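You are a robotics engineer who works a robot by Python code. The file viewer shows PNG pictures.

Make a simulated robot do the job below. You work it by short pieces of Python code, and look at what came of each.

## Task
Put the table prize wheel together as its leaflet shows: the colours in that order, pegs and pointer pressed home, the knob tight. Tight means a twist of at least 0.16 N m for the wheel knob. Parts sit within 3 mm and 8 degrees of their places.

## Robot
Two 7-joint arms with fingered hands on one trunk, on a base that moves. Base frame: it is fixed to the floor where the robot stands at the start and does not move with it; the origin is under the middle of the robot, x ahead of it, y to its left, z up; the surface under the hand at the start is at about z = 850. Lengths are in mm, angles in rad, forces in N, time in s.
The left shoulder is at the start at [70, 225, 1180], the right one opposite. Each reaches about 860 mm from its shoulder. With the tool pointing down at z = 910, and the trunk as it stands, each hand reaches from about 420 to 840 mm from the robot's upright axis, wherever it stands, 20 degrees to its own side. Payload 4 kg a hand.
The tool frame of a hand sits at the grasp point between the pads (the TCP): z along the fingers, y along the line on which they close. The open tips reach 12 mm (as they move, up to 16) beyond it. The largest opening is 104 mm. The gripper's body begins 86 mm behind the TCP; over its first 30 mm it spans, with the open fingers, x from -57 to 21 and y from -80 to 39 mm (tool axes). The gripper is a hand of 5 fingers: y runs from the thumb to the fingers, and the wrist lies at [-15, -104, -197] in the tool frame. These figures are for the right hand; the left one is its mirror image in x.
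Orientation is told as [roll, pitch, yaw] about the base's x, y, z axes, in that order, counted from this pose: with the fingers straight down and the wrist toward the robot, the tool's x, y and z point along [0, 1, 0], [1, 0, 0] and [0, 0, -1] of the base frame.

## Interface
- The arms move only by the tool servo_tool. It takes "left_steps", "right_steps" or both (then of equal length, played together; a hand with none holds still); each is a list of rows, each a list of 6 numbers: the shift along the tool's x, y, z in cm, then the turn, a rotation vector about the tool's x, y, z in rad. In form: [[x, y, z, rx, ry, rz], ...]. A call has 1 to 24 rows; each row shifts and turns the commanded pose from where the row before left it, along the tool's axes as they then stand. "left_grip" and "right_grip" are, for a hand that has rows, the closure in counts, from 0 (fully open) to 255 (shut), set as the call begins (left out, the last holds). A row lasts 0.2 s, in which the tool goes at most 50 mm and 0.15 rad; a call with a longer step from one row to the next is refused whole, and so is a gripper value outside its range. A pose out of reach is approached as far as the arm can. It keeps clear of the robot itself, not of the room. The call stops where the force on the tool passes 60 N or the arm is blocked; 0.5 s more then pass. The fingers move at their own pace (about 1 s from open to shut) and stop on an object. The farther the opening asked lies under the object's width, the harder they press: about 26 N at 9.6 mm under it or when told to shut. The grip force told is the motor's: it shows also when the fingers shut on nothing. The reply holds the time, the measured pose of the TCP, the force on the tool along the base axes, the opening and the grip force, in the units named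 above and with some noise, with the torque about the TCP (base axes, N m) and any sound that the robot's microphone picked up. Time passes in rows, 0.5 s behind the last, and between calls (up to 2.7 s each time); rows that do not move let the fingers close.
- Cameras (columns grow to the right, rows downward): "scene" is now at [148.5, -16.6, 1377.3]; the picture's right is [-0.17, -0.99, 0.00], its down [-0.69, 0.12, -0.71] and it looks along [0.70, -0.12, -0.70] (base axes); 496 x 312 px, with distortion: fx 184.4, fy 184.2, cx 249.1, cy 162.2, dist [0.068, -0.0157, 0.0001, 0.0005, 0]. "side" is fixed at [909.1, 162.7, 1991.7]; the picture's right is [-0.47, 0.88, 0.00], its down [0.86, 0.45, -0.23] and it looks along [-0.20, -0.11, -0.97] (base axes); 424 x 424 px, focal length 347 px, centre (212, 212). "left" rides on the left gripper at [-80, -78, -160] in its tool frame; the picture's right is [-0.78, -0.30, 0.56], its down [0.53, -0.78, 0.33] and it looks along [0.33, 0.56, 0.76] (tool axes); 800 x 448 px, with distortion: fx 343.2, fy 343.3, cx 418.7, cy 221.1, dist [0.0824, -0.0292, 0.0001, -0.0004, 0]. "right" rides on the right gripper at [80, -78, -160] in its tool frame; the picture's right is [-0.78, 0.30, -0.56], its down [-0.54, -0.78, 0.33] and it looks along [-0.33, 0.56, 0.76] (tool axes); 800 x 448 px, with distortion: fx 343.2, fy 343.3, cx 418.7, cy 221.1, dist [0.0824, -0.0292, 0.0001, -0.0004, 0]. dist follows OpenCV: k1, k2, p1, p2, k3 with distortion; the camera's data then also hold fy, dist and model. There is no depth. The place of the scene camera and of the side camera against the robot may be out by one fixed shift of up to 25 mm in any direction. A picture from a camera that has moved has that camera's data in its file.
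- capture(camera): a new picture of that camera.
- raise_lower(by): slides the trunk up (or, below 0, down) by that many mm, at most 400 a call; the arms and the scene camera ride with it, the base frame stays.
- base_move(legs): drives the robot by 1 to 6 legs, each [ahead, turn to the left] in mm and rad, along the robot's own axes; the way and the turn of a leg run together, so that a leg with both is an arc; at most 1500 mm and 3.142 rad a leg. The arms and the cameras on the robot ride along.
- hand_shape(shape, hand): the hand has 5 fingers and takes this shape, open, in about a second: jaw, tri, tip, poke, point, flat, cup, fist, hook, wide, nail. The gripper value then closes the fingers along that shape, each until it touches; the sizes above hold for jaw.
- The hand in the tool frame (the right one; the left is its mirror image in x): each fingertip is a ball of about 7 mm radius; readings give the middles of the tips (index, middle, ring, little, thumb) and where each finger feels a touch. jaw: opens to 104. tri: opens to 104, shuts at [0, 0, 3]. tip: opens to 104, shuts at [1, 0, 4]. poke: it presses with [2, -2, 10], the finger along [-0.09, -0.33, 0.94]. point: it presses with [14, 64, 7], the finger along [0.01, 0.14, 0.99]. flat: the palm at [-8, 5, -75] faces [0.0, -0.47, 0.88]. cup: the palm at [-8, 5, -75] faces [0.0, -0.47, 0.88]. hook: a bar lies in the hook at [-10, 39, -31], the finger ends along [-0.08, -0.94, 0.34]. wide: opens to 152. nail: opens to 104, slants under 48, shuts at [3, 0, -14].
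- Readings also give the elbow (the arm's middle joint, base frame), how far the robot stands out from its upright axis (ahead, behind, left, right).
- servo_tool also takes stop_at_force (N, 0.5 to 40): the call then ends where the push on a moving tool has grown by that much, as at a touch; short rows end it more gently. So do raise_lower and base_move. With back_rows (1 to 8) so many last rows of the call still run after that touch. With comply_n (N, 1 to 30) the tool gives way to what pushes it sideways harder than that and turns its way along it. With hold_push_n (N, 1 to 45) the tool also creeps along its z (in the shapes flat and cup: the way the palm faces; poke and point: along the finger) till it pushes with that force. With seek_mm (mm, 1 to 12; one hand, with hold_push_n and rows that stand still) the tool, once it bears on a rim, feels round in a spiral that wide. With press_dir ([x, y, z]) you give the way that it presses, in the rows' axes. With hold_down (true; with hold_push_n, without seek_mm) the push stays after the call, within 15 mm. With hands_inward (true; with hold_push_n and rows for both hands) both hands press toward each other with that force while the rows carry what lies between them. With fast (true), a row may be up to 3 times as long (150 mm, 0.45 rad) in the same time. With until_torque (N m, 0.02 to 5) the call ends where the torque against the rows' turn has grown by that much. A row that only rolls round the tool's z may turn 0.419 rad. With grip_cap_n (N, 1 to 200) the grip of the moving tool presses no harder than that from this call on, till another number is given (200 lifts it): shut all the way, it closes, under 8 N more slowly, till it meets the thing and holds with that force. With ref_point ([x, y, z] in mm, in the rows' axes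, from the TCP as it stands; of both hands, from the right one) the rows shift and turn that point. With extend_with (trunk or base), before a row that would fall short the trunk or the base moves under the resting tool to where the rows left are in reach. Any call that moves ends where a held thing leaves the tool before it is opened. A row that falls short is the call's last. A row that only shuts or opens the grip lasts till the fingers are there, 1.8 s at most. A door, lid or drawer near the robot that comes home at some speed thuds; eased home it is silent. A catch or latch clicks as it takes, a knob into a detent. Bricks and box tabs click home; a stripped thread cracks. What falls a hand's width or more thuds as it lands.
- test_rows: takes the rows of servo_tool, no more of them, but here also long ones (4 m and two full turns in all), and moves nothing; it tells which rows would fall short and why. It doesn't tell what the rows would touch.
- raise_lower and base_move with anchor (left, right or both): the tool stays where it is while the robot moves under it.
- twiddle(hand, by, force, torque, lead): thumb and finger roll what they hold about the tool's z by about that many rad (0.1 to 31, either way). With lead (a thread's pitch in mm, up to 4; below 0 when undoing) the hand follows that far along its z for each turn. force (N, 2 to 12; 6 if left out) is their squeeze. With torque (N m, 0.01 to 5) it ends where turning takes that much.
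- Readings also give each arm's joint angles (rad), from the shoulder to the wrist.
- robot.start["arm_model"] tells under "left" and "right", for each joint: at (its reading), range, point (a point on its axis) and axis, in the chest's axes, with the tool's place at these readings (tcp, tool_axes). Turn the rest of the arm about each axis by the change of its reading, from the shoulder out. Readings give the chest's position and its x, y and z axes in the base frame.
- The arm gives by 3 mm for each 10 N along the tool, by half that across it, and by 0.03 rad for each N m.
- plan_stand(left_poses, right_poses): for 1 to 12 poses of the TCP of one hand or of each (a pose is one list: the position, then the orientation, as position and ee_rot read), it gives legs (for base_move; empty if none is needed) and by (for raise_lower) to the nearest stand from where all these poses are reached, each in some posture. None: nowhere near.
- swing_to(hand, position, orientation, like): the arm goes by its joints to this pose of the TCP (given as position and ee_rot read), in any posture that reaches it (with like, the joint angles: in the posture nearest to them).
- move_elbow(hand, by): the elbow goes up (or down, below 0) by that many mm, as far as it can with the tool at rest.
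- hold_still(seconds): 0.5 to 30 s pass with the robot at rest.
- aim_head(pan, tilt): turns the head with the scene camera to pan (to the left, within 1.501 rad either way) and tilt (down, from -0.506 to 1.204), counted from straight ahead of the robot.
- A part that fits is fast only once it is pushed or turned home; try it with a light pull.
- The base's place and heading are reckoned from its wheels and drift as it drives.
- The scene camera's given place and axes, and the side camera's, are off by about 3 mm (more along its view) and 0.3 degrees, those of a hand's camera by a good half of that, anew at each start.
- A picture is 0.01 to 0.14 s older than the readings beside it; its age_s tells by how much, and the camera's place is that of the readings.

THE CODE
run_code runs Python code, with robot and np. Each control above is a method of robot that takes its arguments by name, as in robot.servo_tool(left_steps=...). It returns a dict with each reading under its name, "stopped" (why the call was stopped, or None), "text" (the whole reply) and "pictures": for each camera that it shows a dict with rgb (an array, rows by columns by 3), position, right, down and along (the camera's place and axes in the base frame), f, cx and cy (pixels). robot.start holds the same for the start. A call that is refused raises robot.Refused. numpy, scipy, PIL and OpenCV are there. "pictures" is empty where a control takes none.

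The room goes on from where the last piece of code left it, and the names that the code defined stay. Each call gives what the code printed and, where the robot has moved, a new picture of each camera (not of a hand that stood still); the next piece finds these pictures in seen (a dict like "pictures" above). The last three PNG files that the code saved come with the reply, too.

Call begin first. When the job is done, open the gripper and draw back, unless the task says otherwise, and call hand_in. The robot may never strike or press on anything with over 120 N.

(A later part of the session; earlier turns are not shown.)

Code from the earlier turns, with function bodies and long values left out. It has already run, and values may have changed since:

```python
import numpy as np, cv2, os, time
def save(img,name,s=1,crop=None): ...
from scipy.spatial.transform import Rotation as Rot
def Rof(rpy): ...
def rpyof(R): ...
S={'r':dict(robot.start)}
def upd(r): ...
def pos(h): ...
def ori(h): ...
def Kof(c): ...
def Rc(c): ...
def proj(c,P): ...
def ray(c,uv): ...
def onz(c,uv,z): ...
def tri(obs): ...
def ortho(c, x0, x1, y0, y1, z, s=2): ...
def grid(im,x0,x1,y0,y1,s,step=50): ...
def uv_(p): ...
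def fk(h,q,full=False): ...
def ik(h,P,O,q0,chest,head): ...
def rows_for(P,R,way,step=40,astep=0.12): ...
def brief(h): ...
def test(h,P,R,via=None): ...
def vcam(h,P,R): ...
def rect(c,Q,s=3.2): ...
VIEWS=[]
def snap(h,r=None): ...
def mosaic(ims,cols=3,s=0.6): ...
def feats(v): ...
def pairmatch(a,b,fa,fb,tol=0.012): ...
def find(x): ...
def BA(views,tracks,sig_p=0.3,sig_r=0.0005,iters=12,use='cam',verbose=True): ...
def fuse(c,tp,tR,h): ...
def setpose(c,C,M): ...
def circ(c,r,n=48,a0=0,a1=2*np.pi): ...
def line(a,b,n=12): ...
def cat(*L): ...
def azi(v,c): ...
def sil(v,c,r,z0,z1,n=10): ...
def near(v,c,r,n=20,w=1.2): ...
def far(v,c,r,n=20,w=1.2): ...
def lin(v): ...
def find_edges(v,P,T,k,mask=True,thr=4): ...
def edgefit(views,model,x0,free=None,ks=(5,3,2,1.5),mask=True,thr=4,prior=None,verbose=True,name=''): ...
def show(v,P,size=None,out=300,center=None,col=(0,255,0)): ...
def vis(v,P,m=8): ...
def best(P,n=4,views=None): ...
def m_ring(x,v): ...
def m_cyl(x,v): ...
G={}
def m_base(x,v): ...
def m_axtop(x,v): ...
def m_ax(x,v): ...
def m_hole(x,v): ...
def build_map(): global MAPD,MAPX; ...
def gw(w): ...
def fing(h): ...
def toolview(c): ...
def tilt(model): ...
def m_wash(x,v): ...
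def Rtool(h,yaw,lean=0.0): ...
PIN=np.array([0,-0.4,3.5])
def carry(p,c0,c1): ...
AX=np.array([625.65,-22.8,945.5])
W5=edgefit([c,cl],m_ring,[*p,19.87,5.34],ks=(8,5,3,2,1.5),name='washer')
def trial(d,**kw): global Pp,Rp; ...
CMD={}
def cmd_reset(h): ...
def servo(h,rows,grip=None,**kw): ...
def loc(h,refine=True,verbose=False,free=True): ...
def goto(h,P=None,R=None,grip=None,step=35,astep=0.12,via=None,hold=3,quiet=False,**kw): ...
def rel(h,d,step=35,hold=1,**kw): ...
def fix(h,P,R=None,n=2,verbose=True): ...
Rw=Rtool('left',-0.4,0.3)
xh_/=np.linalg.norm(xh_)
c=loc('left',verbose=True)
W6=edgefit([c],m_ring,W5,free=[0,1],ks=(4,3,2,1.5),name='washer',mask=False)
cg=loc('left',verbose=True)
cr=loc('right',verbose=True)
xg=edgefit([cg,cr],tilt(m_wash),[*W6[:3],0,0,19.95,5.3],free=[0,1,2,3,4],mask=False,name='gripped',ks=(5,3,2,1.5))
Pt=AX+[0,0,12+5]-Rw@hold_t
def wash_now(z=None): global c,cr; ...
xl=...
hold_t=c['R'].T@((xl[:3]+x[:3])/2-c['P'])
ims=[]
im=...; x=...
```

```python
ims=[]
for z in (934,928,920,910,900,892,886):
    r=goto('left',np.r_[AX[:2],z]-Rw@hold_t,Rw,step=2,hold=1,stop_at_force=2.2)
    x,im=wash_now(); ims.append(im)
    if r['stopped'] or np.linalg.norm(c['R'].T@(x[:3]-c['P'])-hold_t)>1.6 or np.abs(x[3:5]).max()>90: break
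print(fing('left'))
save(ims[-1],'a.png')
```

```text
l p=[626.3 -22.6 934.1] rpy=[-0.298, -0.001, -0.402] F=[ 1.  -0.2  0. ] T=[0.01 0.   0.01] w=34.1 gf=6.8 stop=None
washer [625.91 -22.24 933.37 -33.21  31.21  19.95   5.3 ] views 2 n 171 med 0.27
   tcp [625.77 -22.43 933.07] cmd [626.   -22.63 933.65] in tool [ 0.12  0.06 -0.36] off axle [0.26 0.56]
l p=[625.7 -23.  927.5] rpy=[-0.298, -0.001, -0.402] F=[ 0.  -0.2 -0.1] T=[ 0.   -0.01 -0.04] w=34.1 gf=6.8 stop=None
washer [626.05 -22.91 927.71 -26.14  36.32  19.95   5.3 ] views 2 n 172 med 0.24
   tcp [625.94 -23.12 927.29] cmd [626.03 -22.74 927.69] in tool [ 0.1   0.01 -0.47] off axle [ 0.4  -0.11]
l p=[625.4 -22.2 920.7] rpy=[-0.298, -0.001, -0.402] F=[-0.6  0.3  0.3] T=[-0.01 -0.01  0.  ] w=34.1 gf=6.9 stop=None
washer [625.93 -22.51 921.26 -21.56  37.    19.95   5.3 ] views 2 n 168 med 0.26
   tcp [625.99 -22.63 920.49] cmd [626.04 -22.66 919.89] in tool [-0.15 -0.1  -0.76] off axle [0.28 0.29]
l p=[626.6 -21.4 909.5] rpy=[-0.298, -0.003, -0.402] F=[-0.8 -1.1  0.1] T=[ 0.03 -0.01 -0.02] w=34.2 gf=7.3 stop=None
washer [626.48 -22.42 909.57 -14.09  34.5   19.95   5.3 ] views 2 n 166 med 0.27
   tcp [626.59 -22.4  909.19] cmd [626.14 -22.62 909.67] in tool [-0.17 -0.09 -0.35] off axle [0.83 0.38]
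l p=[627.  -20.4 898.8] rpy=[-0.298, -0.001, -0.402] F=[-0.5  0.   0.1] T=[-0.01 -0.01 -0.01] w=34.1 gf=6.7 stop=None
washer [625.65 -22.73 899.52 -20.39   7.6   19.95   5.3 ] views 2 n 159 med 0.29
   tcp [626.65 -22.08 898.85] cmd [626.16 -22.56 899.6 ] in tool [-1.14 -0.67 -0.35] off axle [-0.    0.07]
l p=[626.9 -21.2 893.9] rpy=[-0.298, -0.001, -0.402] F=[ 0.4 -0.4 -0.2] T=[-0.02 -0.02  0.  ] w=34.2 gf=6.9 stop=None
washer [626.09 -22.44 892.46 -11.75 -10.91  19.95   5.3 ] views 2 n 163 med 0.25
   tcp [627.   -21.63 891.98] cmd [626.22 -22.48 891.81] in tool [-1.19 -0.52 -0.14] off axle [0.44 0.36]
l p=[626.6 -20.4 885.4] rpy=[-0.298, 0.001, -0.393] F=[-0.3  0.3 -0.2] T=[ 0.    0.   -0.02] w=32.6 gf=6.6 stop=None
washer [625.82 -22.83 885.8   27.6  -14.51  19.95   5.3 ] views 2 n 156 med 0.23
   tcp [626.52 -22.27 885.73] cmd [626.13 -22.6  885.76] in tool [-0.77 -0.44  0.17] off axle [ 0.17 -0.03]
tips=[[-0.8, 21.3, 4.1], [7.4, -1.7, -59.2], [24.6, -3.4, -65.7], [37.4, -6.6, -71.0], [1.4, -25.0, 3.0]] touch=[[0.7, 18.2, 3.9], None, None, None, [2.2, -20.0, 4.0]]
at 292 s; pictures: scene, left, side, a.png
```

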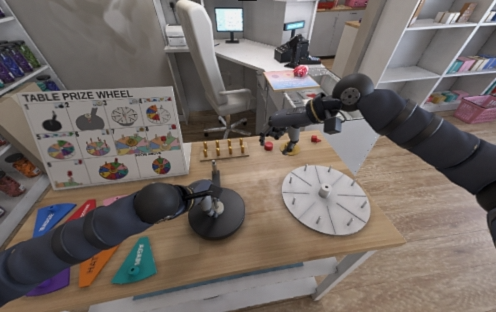

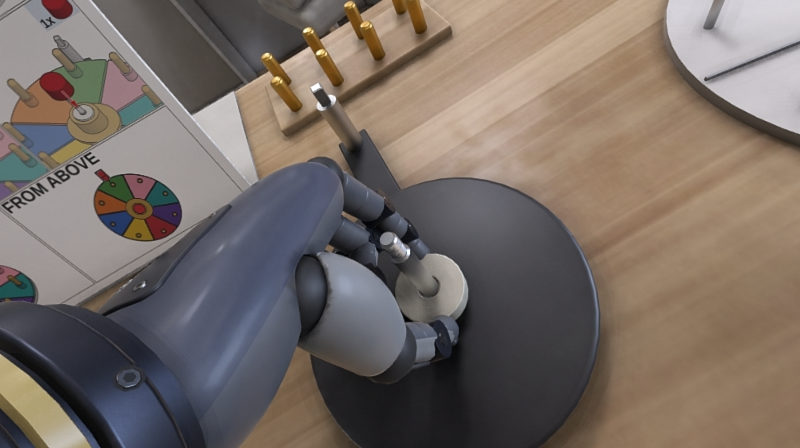

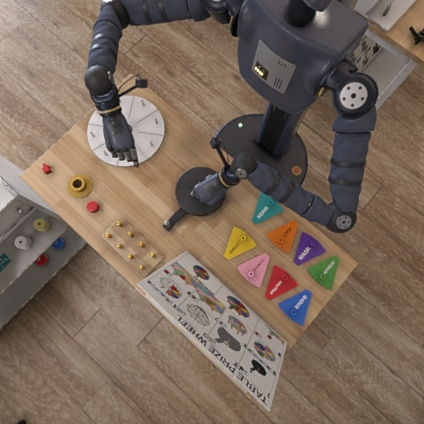

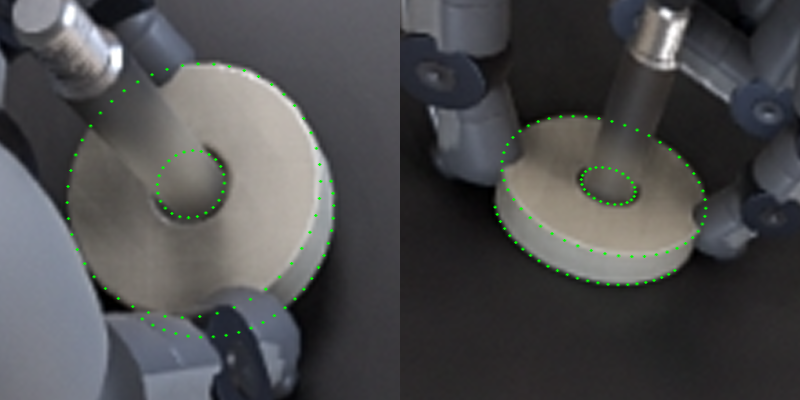

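```python
r=servo('left',[[0]*6]*2,gw(56)); print(brief('left'))
rel('left',[0,0,90],step=15)
c=loc('left'); cr=loc('right')
print(edgefit([c,cr],lambda x,v:circ(x[:3],x[3]),[*AX[:2],885,20],mask=False,name='washer seat',ks=(3,2,1.5)))
goto('left',[700,190,1010],[0,-0.1,-1.0])
WV=[]
for P,R in [([620,-400,1040],[0,0.1,-0.3]),([590,-440,1030],[0,0.2,-0.9]),([640,-440,1020],[0,0.2,0.2]),([560,-400,1030],[0,0.15,-0.2])]:
    t=test('right',P,R)
    if not t.startswith('every'): print(P,R,t); continue
    goto('right',P,R); WV.append(loc('right',verbose=True))
save(mosaic([v['rgb'] for v in WV],2,0.9),'a.png')
```

```text
l p=[626.5 -20.6 885.4] rpy=[-0.298, 0.001, -0.393] F=[ 0.5 -0.5  0.4] T=[ 0.   -0.02  0.01] w=54.6 gf=0.0 stop=None
l p=[625.6 -23.1 974.3] rpy=[-0.298, 0.001, -0.393] F=[-0.2  0.  -0.2] T=[ 0.01 -0.02  0.02] w=54.5 gf=0.1 stop=None
washer seat [626.1  -23.   884.98  20.04] views 2 n 89 med 0.16
[626.101 -23.003 884.979  20.041]
l p=[ 700.9  192.9 1008.4] rpy=[-0.004, -0.105, -0.996] F=[ 0.3  0.4 -0.2] T=[-0.02  0.04 -0.04] w=54.5 gf=0.0 stop=None
r p=[ 619.3 -401.4 1041.3] rpy=[0.0, 0.099, -0.303] F=[ 0.1 -0.1 -0.4] T=[ 0.   -0.01  0.03] w=52.8 gf=0.1 stop=None
r loc [ 619.94 -401.49 1041.53] [-0.0004, 0.099, -0.3024] d [0.25 0.06 0.09] n 54 sd [0.17 0.14 0.29]
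r p=[ 588.8 -438.4 1028. ] rpy=[-0.001, 0.2, -0.903] F=[-0.1  0.1 -0.3] T=[ 0.   -0.06 -0.02] w=52.8 gf=0.1 stop=None
r loc [ 589.27 -438.46 1027.8 ] [-0.0007, 0.2004, -0.9006] d [0. 0. 0.] n 0 sd [0.42 0.42 0.42]
r p=[ 640.4 -441.9 1020.9] rpy=[-0.001, 0.197, 0.199] F=[-0.4 -0.1 -0.3] T=[0.02 0.   0.  ] w=52.8 gf=0.0 stop=None
r loc [ 640.26 -439.97 1020.97] [-0.0006, 0.1981, 0.201] d [-0.57  0.89  0.11] n 66 sd [0.17 0.18 0.27]
r p=[ 558.7 -400.  1031.9] rpy=[0.001, 0.148, -0.197] F=[ 0.   0.2 -0.3] T=[ 0.02 -0.01 -0.01] w=53.0 gf=0.0 stop=None
r loc [ 558.51 -398.95 1031.92] [0.0023, 0.1493, -0.1977] d [-0.31  1.09  0.14] n 38 sd [0.21 0.17 0.28]
at 307 s; pictures: scene, right, left, side, a.png
```

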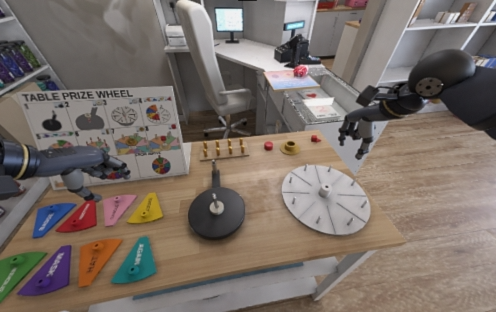

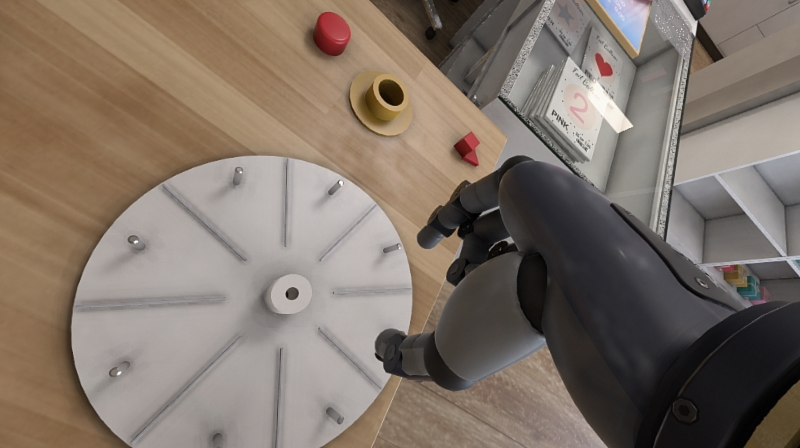

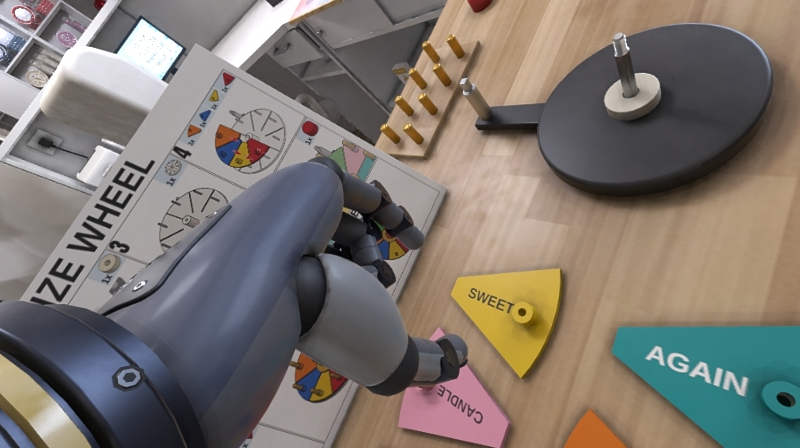

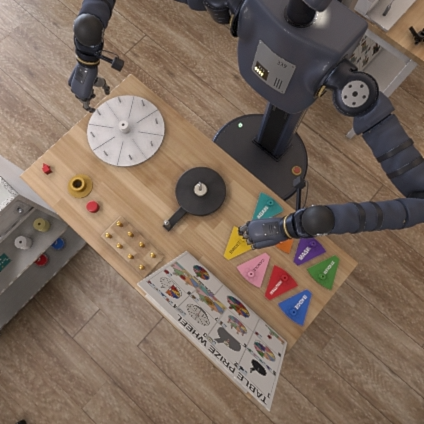

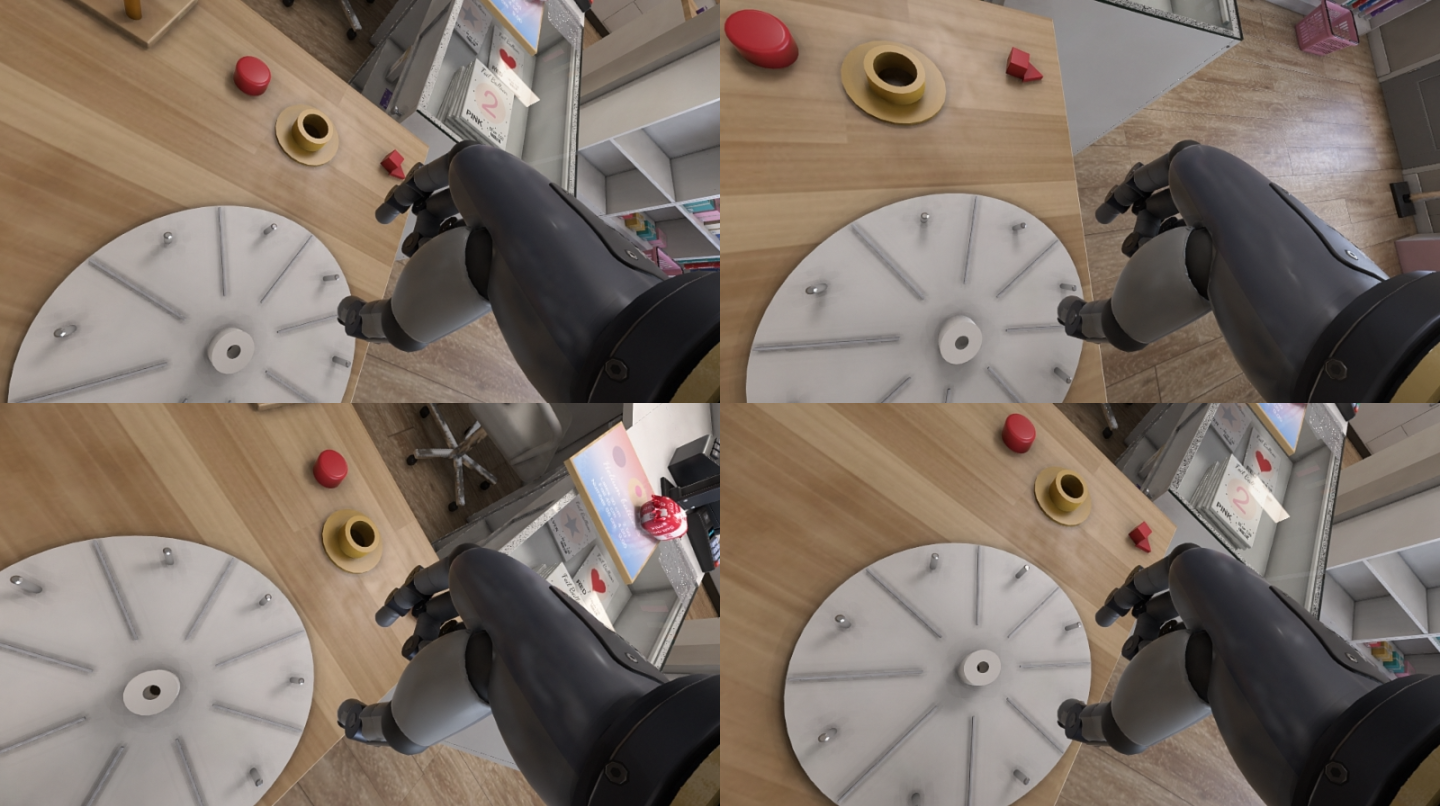

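```python
vs=WV+[VIEWS[10],VIEWS[13],VIEWS[19]]
p,e_=tri([(WV[3],(292,293)),(WV[0],(259,391)),(WV[2],(169,321))]); print(p,e_)
G['hub']=hb=edgefit(WV+[VIEWS[10]],m_ring,[*p,16,5.3],name='hub',ks=(4,3,2,1.5))
G['disc']=dc=edgefit(vs,lambda x,v:far(v,x[:3],x[3],60,1.5),[*hb[:2],858,135],name='disc',ks=(8,4,2))
im=ortho(WV[3],hb[0]-150,hb[0]+150,hb[1]-150,hb[1]+150,dc[2],3); save(grid(im,hb[0]-150,hb[0]+150,hb[1]-150,hb[1]+150,3),'a.png')
ims=[]
for a in (np.radians(-13),np.radians(32)):
    P=np.array([hb[0]+108*np.cos(a),hb[1]+108*np.sin(a),875])
    ims+=[show(v,[P],size=70,col=None) for v in (best(P,4,vs)*4)[:4]]
save(mosaic(ims,4,1),'b.png')
```

```text
[ 547.967 -361.498  897.047] [array([-0.1,  0.2]), array([ 0.6, -0.9]), array([-0.9,  0.3])]
hub [ 547.94 -361.26  897.17   15.87    5.15] views 5 n 351 med 0.14
disc [ 548.02 -361.14  860.47  134.07] views 6 n 112 med 0.08
at 307 s; pictures: a.png, b.png
```

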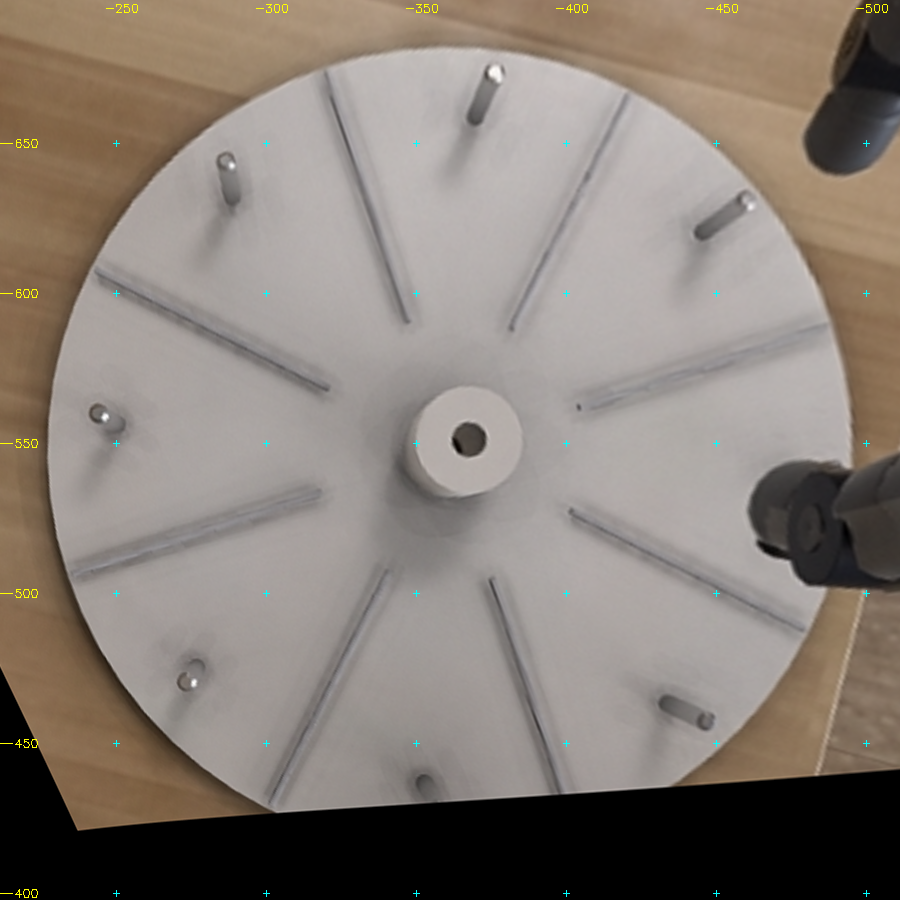

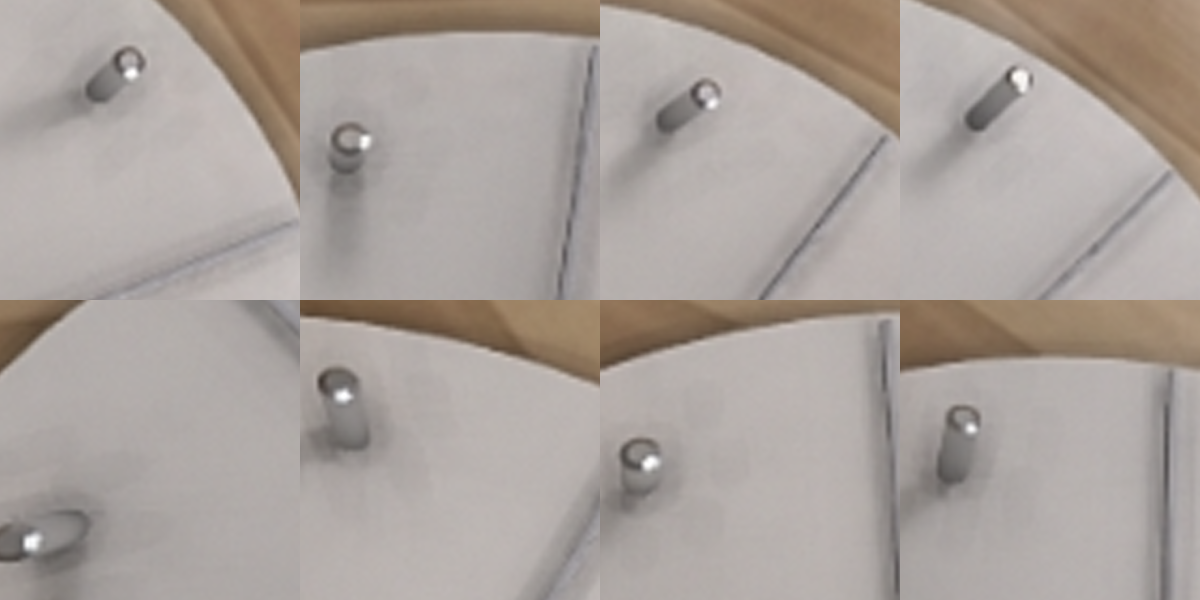

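```python
def m_pins(x,v,idx=range(8),zlo=3,top=True):
    # x: cx,cy,zdisc,phase(mrad),R,r,h
    L=[]
    for k in idx:
        a=x[3]/1000+k*np.pi/4; p=[x[0]+x[4]*np.cos(a),x[1]+x[4]*np.sin(a),x[2]+x[6]]
        L+=[sil(v,p,x[5],x[2]+zlo,p[2]-2,6)]+([far(v,p,x[5],8,1.3)] if top else [])
    return cat(*L)
G['pins']=pn=edgefit(vs,m_pins,[548,-361.2,860.5,-73,110,3,28],free=[3,4,5,6],name='pins',ks=(4,3,2,1.5))
save(mosaic([show(v,m_pins(pn,v,[k])[0],size=50) for k in(0,1) for v in WV],4,1),'a.png')
YW=-0.25
Rw=Rtool('right',YW,0); Pw=np.array([548,-361.2,883.0])-Rw@PIN
print(test('right',AX+[0,0,40],Rtool('right',0.3),via=[(Pw,Rw),(Pw+[0,0,110],Rw)])[:200])
goto('right',Pw+[0,0,70],Rw,grip=gw(48),step=25); loc('right',verbose=True)
goto('right',Pw+[0,0,32],Rw,step=15); c=loc('right',verbose=True)
hb2=edgefit([c],m_ring,hb,free=[0,1],name='hub',ks=(4,3,2,1.5),mask=False)
r=goto('right',Pw,Rw,step=4,stop_at_force=3,hold=1); c=loc('right',verbose=True)
hb2=edgefit([c],m_ring,hb,free=[0,1],name='hub',ks=(4,3,2,1.5),mask=False); print(c['R'].T@(np.r_[hb2[:2],883]-c['P']),fing('right'))
```

```text
pins [ 548.   -361.2   860.5   -76.28  111.65    2.9    31.28] views 7 n 624 med 0.2
every row is in reach
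right fingertips at the last pose, as now bent (base frame): [[660.0, -13.0, 979.0], [626.0, -33.0, 1031.0], [627.0, -49.0, 1039.0], [630.0, -60.0, 1045.0], [595.0, -33.0, 980.0]
r p=[ 547.7 -361.3  953.9] rpy=[-0.001, 0.007, -0.254] F=[ 0.2 -0.6  0.1] T=[-0.01  0.    0.01] w=45.9 gf=0.0 stop=None
r loc [ 548.   -361.43  954.69] [-0.0024, 0.0076, -0.2542] d [0.53 0.04 0.4 ] n 30 sd [0.22 0.14 0.26]
r p=[ 548.5 -361.6  917.6] rpy=[-0.004, -0.001, -0.245] F=[-0.3  0.  -0.3] T=[ 0.01 -0.03 -0.05] w=45.9 gf=0.1 stop=None
r loc [ 549.24 -361.43  918.41] [-0.0038, -0.0005, -0.2452] d [0.88 0.05 0.68] n 20 sd [0.25 0.14 0.29]
hub [ 547.49 -361.41  897.17   15.87    5.15] views 1 n 70 med 0.07
r p=[ 549.8 -362.9  885.5] rpy=[0.004, -0.001, -0.246] F=[0.1 0.3 1. ] T=[0.   0.02 0.  ] w=45.9 gf=0.0 stop=None
r loc [ 549.66 -361.92  885.6 ] [0.0041, -0.0016, -0.2456] d [0.15 0.39 0.31] n 13 sd [0.26 0.2  0.31]
hub [ 548.17 -361.07  897.17   15.87    5.15] views 1 n 71 med 0.11
[ 0.445 -1.657  2.594] tips=[[-0.3, 30.0, 4.2], [-9.5, -3.7, -48.3], [-25.0, -7.0, -56.0], [-35.7, -7.7, -61.4], [0.4, -32.0, 2.8]] touch=None
at 312 s; pictures: scene, right, side, a.png
```

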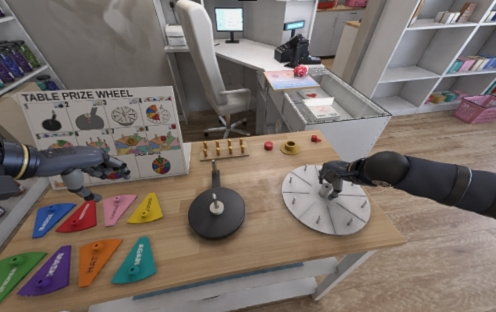

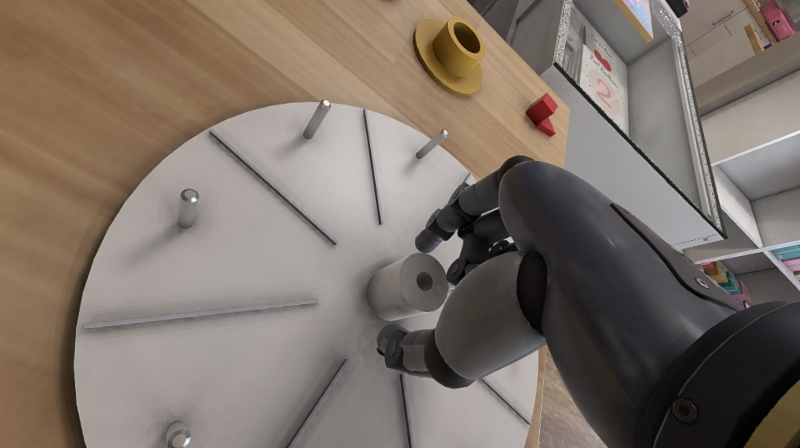

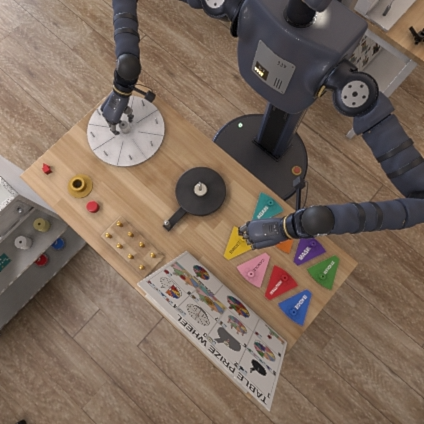

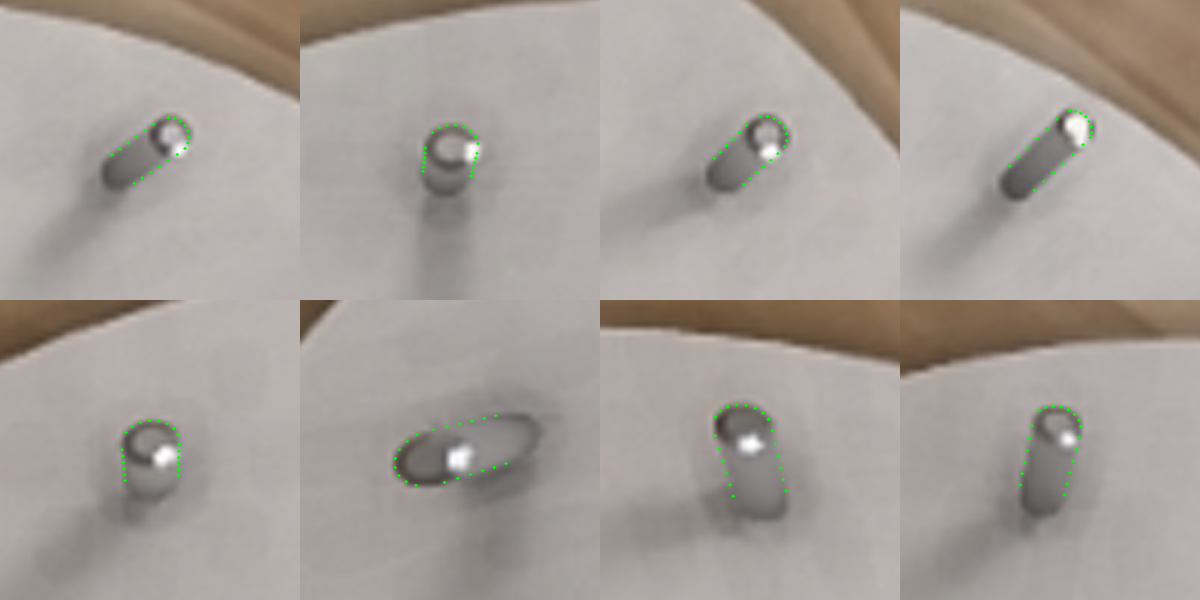

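```python
r=servo('right',[[0]*6]*6,255,grip_cap_n=26); print(brief('right'),fing('right'))
f0=np.array(upd(robot.hold_still(seconds=1))['right_mean force']); print(f0)
cg=loc('right',verbose=True)
def m_wheel(x,v):
    # origin: hub top centre
    return cat(circ(x[:3],15.9,36),circ(x[:3],5.15,20),far(v,[x[0],x[1],x[2]-36.7],134.07,60,1.5),near(v,[x[0],x[1],x[2]-36.7],134.07,60,1.5))
xg=edgefit([cg],tilt(m_wheel),[*hb2[:3],0,0],name='gripped',ks=(4,3,2,1.5),prior=[3,3,.3,50,50])
rel('right',[0,0,12],step=3,hold=3); print(fing('right'))
f1=np.array(upd(robot.hold_still(seconds=1))['right_mean force']); print(f1)
c=loc('right',verbose=True)
xw=edgefit([c],tilt(m_wheel),[*carry(xg[:3],cg,c),0,0],name='lifted',ks=(12,8,4,3,2,1.5),prior=[3,3,1,100,100]); print(cg['R'].T@(xg[:3]-cg['P']),c['R'].T@(xw[:3]-c['P']))
save(show(c,tilt(m_wheel)(xw,c)[0],size=500,out=900,center=xw[:3]+[0,50,-37]),'a.png')
```

```text
r p=[ 550.  -362.7  885.3] rpy=[0.004, -0.002, -0.245] F=[1.4 0.5 0.7] T=[ 0.   -0.04  0.05] w=19.3 gf=26.5 stop=None tips=[[0.7, 17.6, 4.0], [-8.2, -3.6, -57.5], [-24.4, -5.0, -65.0], [-36.6, -6.0, -69.5], [-0.5, -20.3, 2.3]] touch=[[-1.2, 12.8, 4.7], None, None, None, [-0.4, -16.7, 3.3]]
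[0.83 0.62 0.02]
r loc [ 550.09 -361.61  885.39] [0.0043, -0.0021, -0.2439] d [0.42 0.49 0.3 ] n 10 sd [0.28 0.23 0.32]
gripped [ 547.8  -361.39  896.7     3.55    3.6 ] views 1 n 94 med 0.15
r p=[ 549.  -362.   898.5] rpy=[0.004, -0.001, -0.246] F=[-0.1  0.5 -2.8] T=[ 0.01 -0.01  0.  ] w=18.9 gf=25.8 stop=None
tips=[[0.7, 17.6, 4.0], [-8.9, -2.9, -59.0], [-25.3, -3.8, -64.9], [-36.5, -4.6, -69.2], [3.4, -21.1, 3.0]] touch=[[-0.3, 13.3, 4.2], None, None, None, [3.8, -16.7, 2.8]]
[-0.22  0.03 -4.15]
r loc [ 549.02 -362.01  898.1 ] [0.0045, -0.0014, -0.2457] d [0.35 0.35 0.36] n 14 sd [0.29 0.17 0.29]
lifted [ 547.08 -361.02  909.28   12.54    6.04] views 1 n 97 med 0.12
[ -0.292  -2.256 -11.322] [  0.536  -2.107 -11.182]
at 318 s; pictures: scene, right, side, a.png
```

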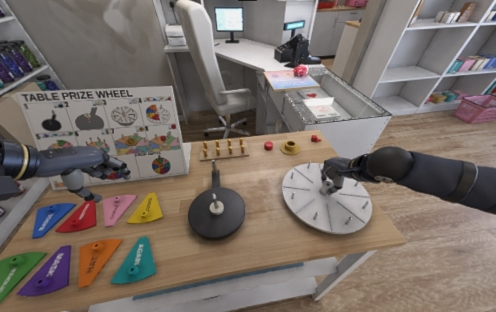

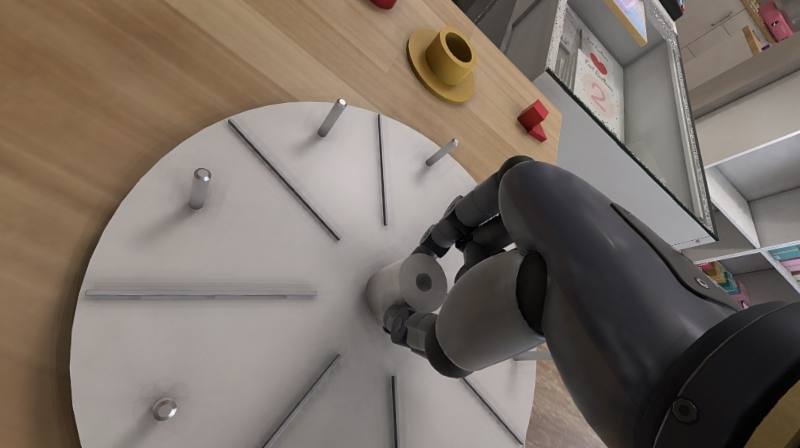

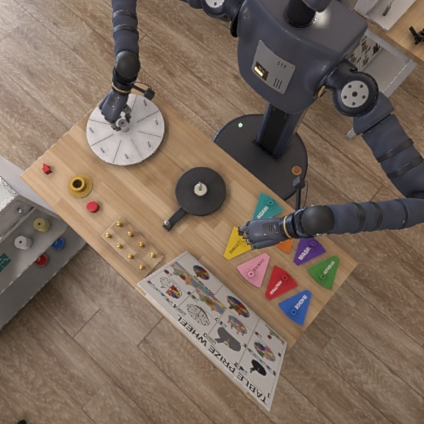

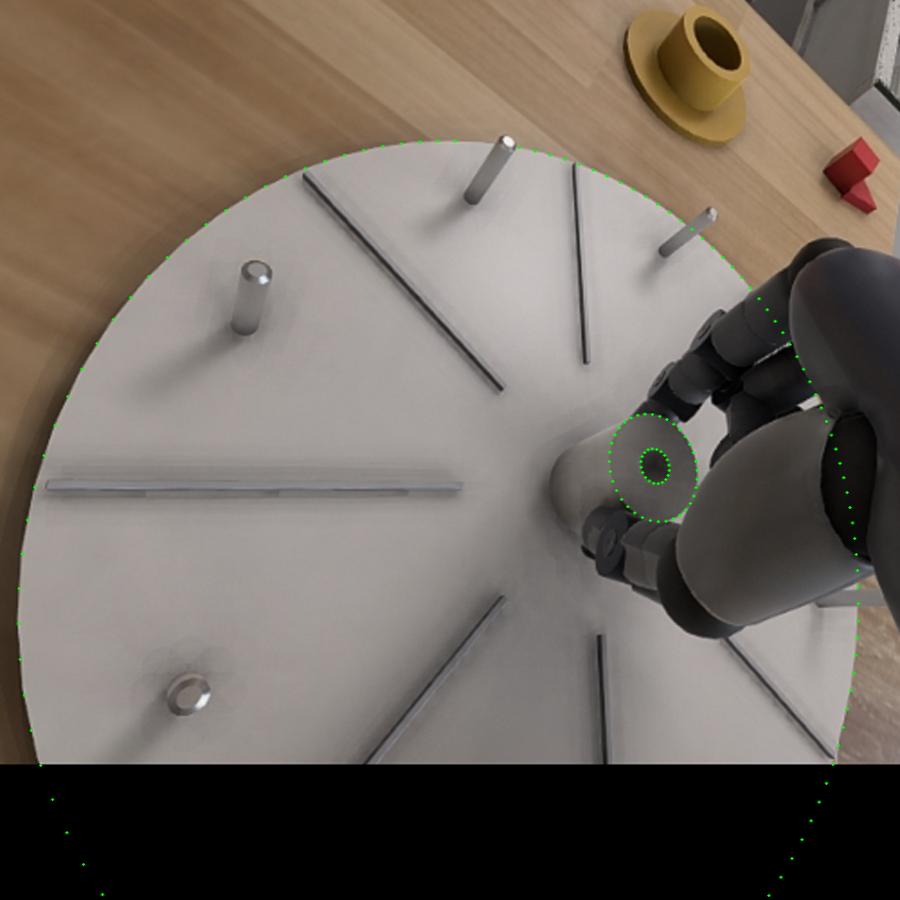

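```python
for i in range(3):
    upd(robot.hold_still(seconds=3)); c=loc('right')
    xw=edgefit([c],tilt(m_wheel),xw,name='lifted',ks=(4,3,2,1.5),prior=[3,3,1,100,100],verbose=False)
    ph=edgefit([c],lambda x,v:m_pins(x,v,[0,1,2,7]),[xw[0],xw[1],xw[2]-36.7,-170,111.7,2.9,31.3],free=[3],ks=(10,5,3,2),verbose=False)
    print(c['R'].T@(xw[:3]-c['P']),xw[3:],ph[3],S['r']['right_grip_force'],fing('right'))
```

```text
[ -0.288  -2.137 -11.135] [ 3.706 11.857] -102.0701354698272 25.9 tips=[[0.7, 17.6, 4.0], [-8.9, -2.9, -59.0], [-25.3, -3.8, -64.9], [-36.5, -4.6, -69.2], [0.6, -20.7, 2.9]] touch=[[-0.7, 12.9, 3.4], None, None, None, [0.5, -17.4, 2.8]]
[  0.377  -2.225 -11.174] [13.516  7.348] -150.66027870724344 25.5 tips=[[0.7, 17.6, 4.0], [-8.9, -2.9, -59.0], [-25.3, -3.8, -64.9], [-36.5, -4.6, -69.2], [1.9, -21.1, 3.0]] touch=[[-0.6, 13.4, 4.2], None, None, None, [1.3, -17.5, 2.8]]
[ -0.018  -2.11  -11.106] [11.961  9.62 ] -130.4082821308483 25.4 tips=[[0.7, 17.6, 4.0], [-8.9, -2.9, -59.0], [-25.3, -3.8, -64.9], [-36.5, -4.6, -69.2], [-0.9, -20.9, 2.9]] touch=[[0.1, 13.2, 3.9], None, None, None, [0.9, -17.5, 3.2]]
at 327 s; pictures: scene, side
```

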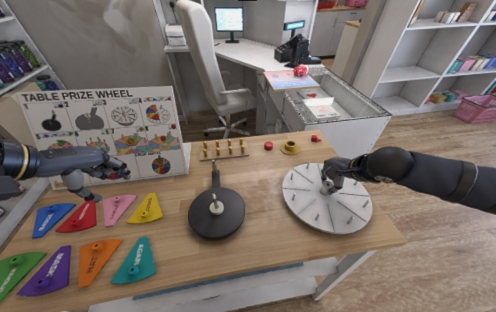

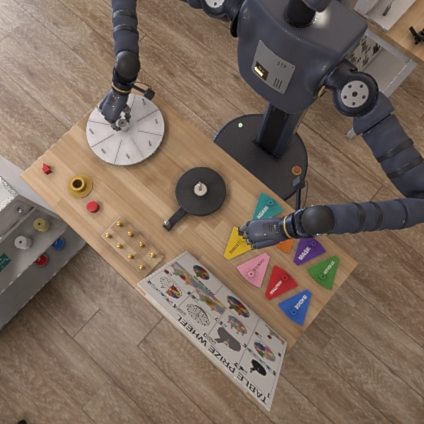

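```python
def smooth(h,P,R=None,T=3.0,hold=3,quiet=False,**kw):
    m=CMD[h]; P0_,R0_=m['P'].copy(),m['R'].copy(); R=R0_ if R is None else (Rof(R) if np.shape(R)==(3,) else R); P=np.array(P,float)
    w=Rot.from_matrix(R0_.T@R).as_rotvec()
    n=int(max(T/0.2,np.linalg.norm(P-P0_)*1.6/45+1,np.linalg.norm(w)*1.6/0.14+1)); way=[]
    for i in range(1,n+1):
        s=(1-np.cos(np.pi*i/n))/2; way.append((P0_+s*(P-P0_),R0_@Rot.from_rotvec(w*s).as_matrix()))
    return goto(h,P,R,via=way[:-1],step=48,astep=0.145,hold=hold,quiet=quiet,**kw)
goto('left',[690,230,1040],[0,-0.15,-1.05]); cl=loc('left',verbose=True)
axl=edgefit([cl],m_ax,G['axle'],free=[0,1],name='axle',ks=(3,2))
hold_t=np.array([0.1,-2.15,-11.15]); Rw=Rtool('right',YW,0)
Pt=AX+[0,0,46.7+12]-Rw@hold_t
print(test('right',Pt-[0,0,75],Rw,via=[(np.r_[pos('right')[:2],Pt[2]+5],Rw),(Pt,Rw)])[:150])
smooth('right',np.r_[CMD['right']['P'][:2],Pt[2]+8],Rw,T=2.4,hold=1); print(fing('right'))
smooth('right',Pt+[0,0,4],Rw,T=4.2); print(fing('right'))
def wheel_now(zprior=1):
    global c,cl
    c=loc('right'); cl=loc('left'); p=c['P']+c['R']@hold_t
    x=edgefit([c,cl],tilt(m_wheel),[*p,0,0],name='wheel',ks=(8,4,3,2,1.5),prior=[3,3,zprior,100,100])
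    bot=x[:3]+Rot.from_rotvec([x[3]/1000,x[4]/1000,0]).apply([0,0,-46.7])
    print('   tcp',c['P'].round(2),'cmd',CMD['right']['P'].round(2),'n',c['nin'],cl['nin'],'in tool',(c['R'].T@(x[:3]-c['P'])).round(2),'bottom off axle',(bot-AX).round(2))
    return x,bot,np.hstack([show(v,tilt(m_wheel)(x,v)[0],size=450,out=700,center=x[:3]-[0,0,30]) for v in(c,cl)])
x,bot,im=wheel_now(); save(im,'a.png')
```

```text
l p=[ 693.1  232.3 1039.8] rpy=[-0.002, -0.151, -1.047] F=[-0.2  0.1 -0.1] T=[ 0.05  0.01 -0.01] w=54.5 gf=0.2 stop=None
l loc [ 692.97  231.07 1038.84] [-0.0018, -0.1509, -1.0464] d [ 0.14 -0.19 -0.21] n 160 sd [0.07 0.08 0.11]
axle [625.74 -22.99   4.77 873.2  931.93] views 1 n 33 med 0.12
every row is in reach
right fingertips at the last pose, as now bent (base frame): [[646.0, -28.0, 913.0], [624.0, -31.0, 976.0], [619.0, -47.0, 982.0
r p=[ 548.7 -363.1 1000.5] rpy=[0.006, -0.002, -0.254] F=[ 0.1 -0.4 -3.8] T=[ 0.04 -0.05 -0.01] w=18.9 gf=25.9 stop=None
tips=[[0.7, 17.6, 4.0], [-8.9, -2.9, -59.0], [-25.3, -3.8, -64.9], [-36.5, -4.6, -69.2], [-0.9, -20.9, 2.9]] touch=[[-0.3, 12.8, 3.3], None, None, None, [1.3, -16.5, 3.0]]
r p=[628.3 -23.7 998. ] rpy=[0.006, -0.002, -0.254] F=[-0.1 -0.1 -4.6] T=[0.01 0.01 0.02] w=18.9 gf=25.8 stop=None
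tips=[[0.7, 17.6, 4.0], [-8.9, -2.9, -59.0], [-25.3, -3.8, -64.9], [-36.5, -4.6, -69.2], [-0.9, -20.9, 2.9]] touch=[[-0.6, 13.5, 4.1], None, None, None, [0.9, -15.7, 2.3]]
wheel [ 627.6   -22.56 1007.91   -1.96   10.92] views 2 n 142 med 0.16
   tcp [629.24 -23.85 997.85] cmd [629.2  -23.84 997.83] n 78 135 in tool [  0.88  -1.9  -10.05] bottom off axle [ 1.44  0.15 15.71]
at 336 s; pictures: scene, right, left, side, a.png
```

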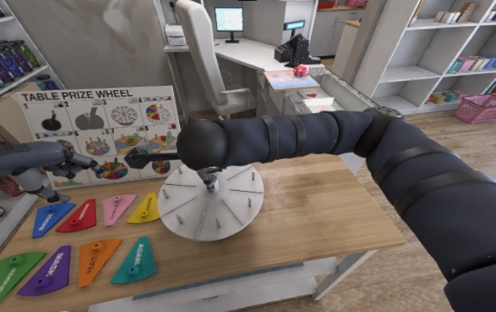

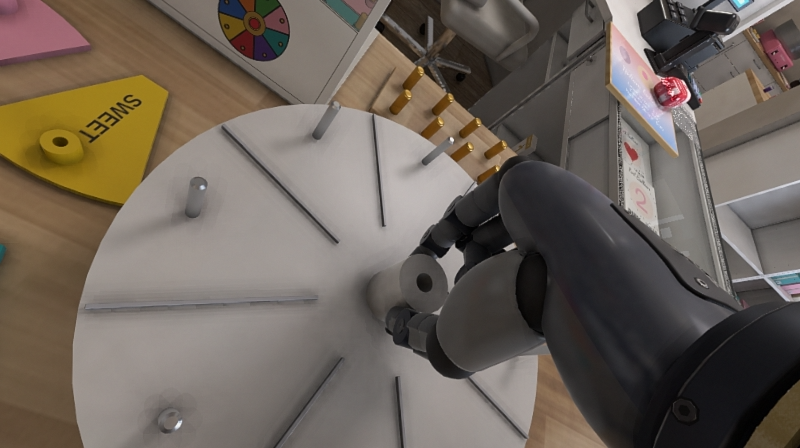

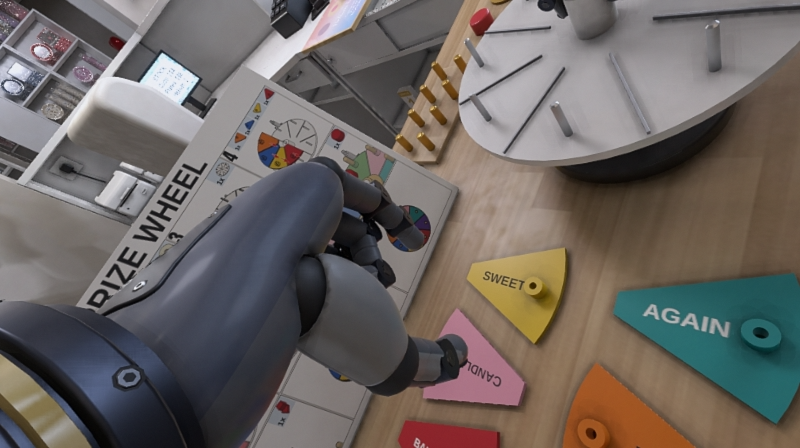

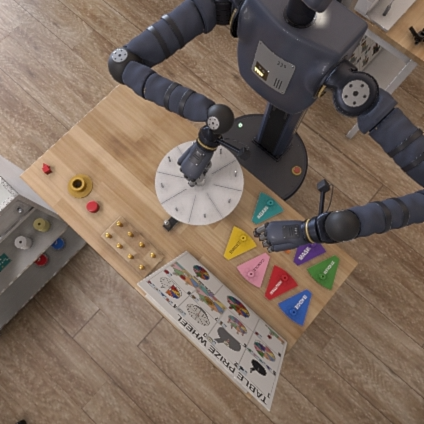

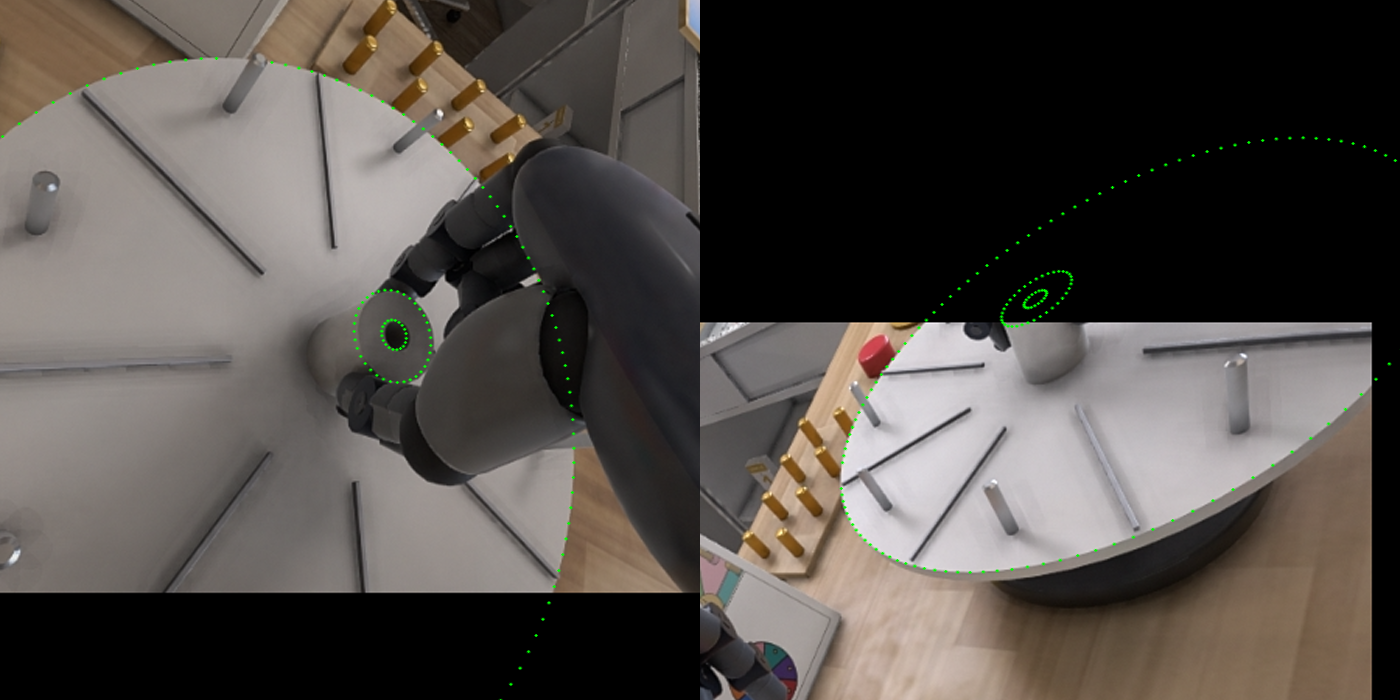

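```python
hold_t=np.array([0.55,-2.0,-10.6])
def bot_cmd(): return CMD['right']['P']+(bot-c['P'])
for z in (5,1.5,-3,-8,-14,-20):
    tgt=CMD['right']['P']+(AX+[0,0,z]-bot_cmd()) if z>=-3 else np.r_[CMD['right']['P'][:2],CMD['right']['P'][2]+AX[2]+z-bot_cmd()[2]]
    r=goto('right',tgt,None,step=2,hold=2,stop_at_force=3)
    x,bot,im=wheel_now(0.7)
    if r['stopped']: break
```

```text
r p=[626.7 -22.8 987.6] rpy=[0.004, -0.002, -0.254] F=[ 0.3  0.3 -4.4] T=[ 0.   -0.04  0.  ] w=18.9 gf=25.8 stop=None
wheel [625.13 -22.37 997.02  -0.56  10.55] views 2 n 161 med 0.17
   tcp [626.99 -23.52 986.84] cmd [627.39 -23.76 986.99] n 70 134 in tool [  0.68  -2.08 -10.18] bottom off axle [-1.02  0.4   4.83]
r p=[626.3 -24.6 983.5] rpy=[0.004, -0.002, -0.254] F=[-0.2 -0.2 -4. ] T=[ 0.02  0.03 -0.02] w=18.9 gf=25.9 stop=None
wheel [626.16 -23.33 993.37  -5.33  11.02] views 2 n 165 med 0.2
   tcp [627.73 -24.79 983.43] cmd [627.91 -24.23 983.49] n 71 132 in tool [ 1.07 -1.87 -9.94] bottom off axle [-0.   -0.78  1.17]
r p=[627.  -23.8 979.6] rpy=[0.006, -0.002, -0.254] F=[ 0.2  0.5 -4.3] T=[-0.02 -0.02 -0.01] w=18.9 gf=25.7 stop=None
wheel [625.52 -23.36 989.38   0.99   9.3 ] views 2 n 173 med 0.25
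   tcp [627.2  -24.7  979.35] cmd [627.58 -24.2  979.28] n 67 125 in tool [  0.92  -1.94 -10.03] bottom off axle [-0.56 -0.52 -2.82]
r p=[628.1 -24.3 974.1] rpy=[0.006, -0.002, -0.254] F=[ 0.5  0.3 -4.2] T=[0.04 0.01 0.01] w=19.1 gf=25.9 stop=None
wheel [625.62 -24.3  984.28  15.09  12.45] views 2 n 180 med 0.2
   tcp [627.57 -24.72 973.6 ] cmd [627.58 -24.32 974.03] n 66 132 in tool [ -0.04  -1.98 -10.68] bottom off axle [-0.61 -0.79 -7.91]
r p=[627.5 -23.3 967.3] rpy=[0.004, -0.002, -0.254] F=[-0.1 -0.8 -3.9] T=[ 0.02 -0.02 -0.02] w=19.1 gf=26.7 stop=None
wheel [626.09 -23.37 979.04   8.65  14.36] views 2 n 188 med 0.14
   tcp [628.04 -23.81 968.18] cmd [627.68 -24.22 967.65] n 59 134 in tool [ -0.02  -1.99 -10.86] bottom off axle [ -0.23  -0.16 -13.15]
r p=[626.9 -23.6 960.8] rpy=[0.006, -0.002, -0.254] F=[-1.  -0.4 -3.8] T=[ 0.01 -0.03 -0.02] w=18.9 gf=25.8 stop=None
wheel [625.93 -23.37 972.24  22.53  13.47] views 2 n 200 med 0.12
   tcp [627.96 -23.73 961.17] cmd [627.73 -24.12 961.3 ] n 55 125 in tool [ -0.11  -2.03 -11.07] bottom off axle [ -0.35   0.48 -19.95]
at 344 s; pictures: scene, right, side
```

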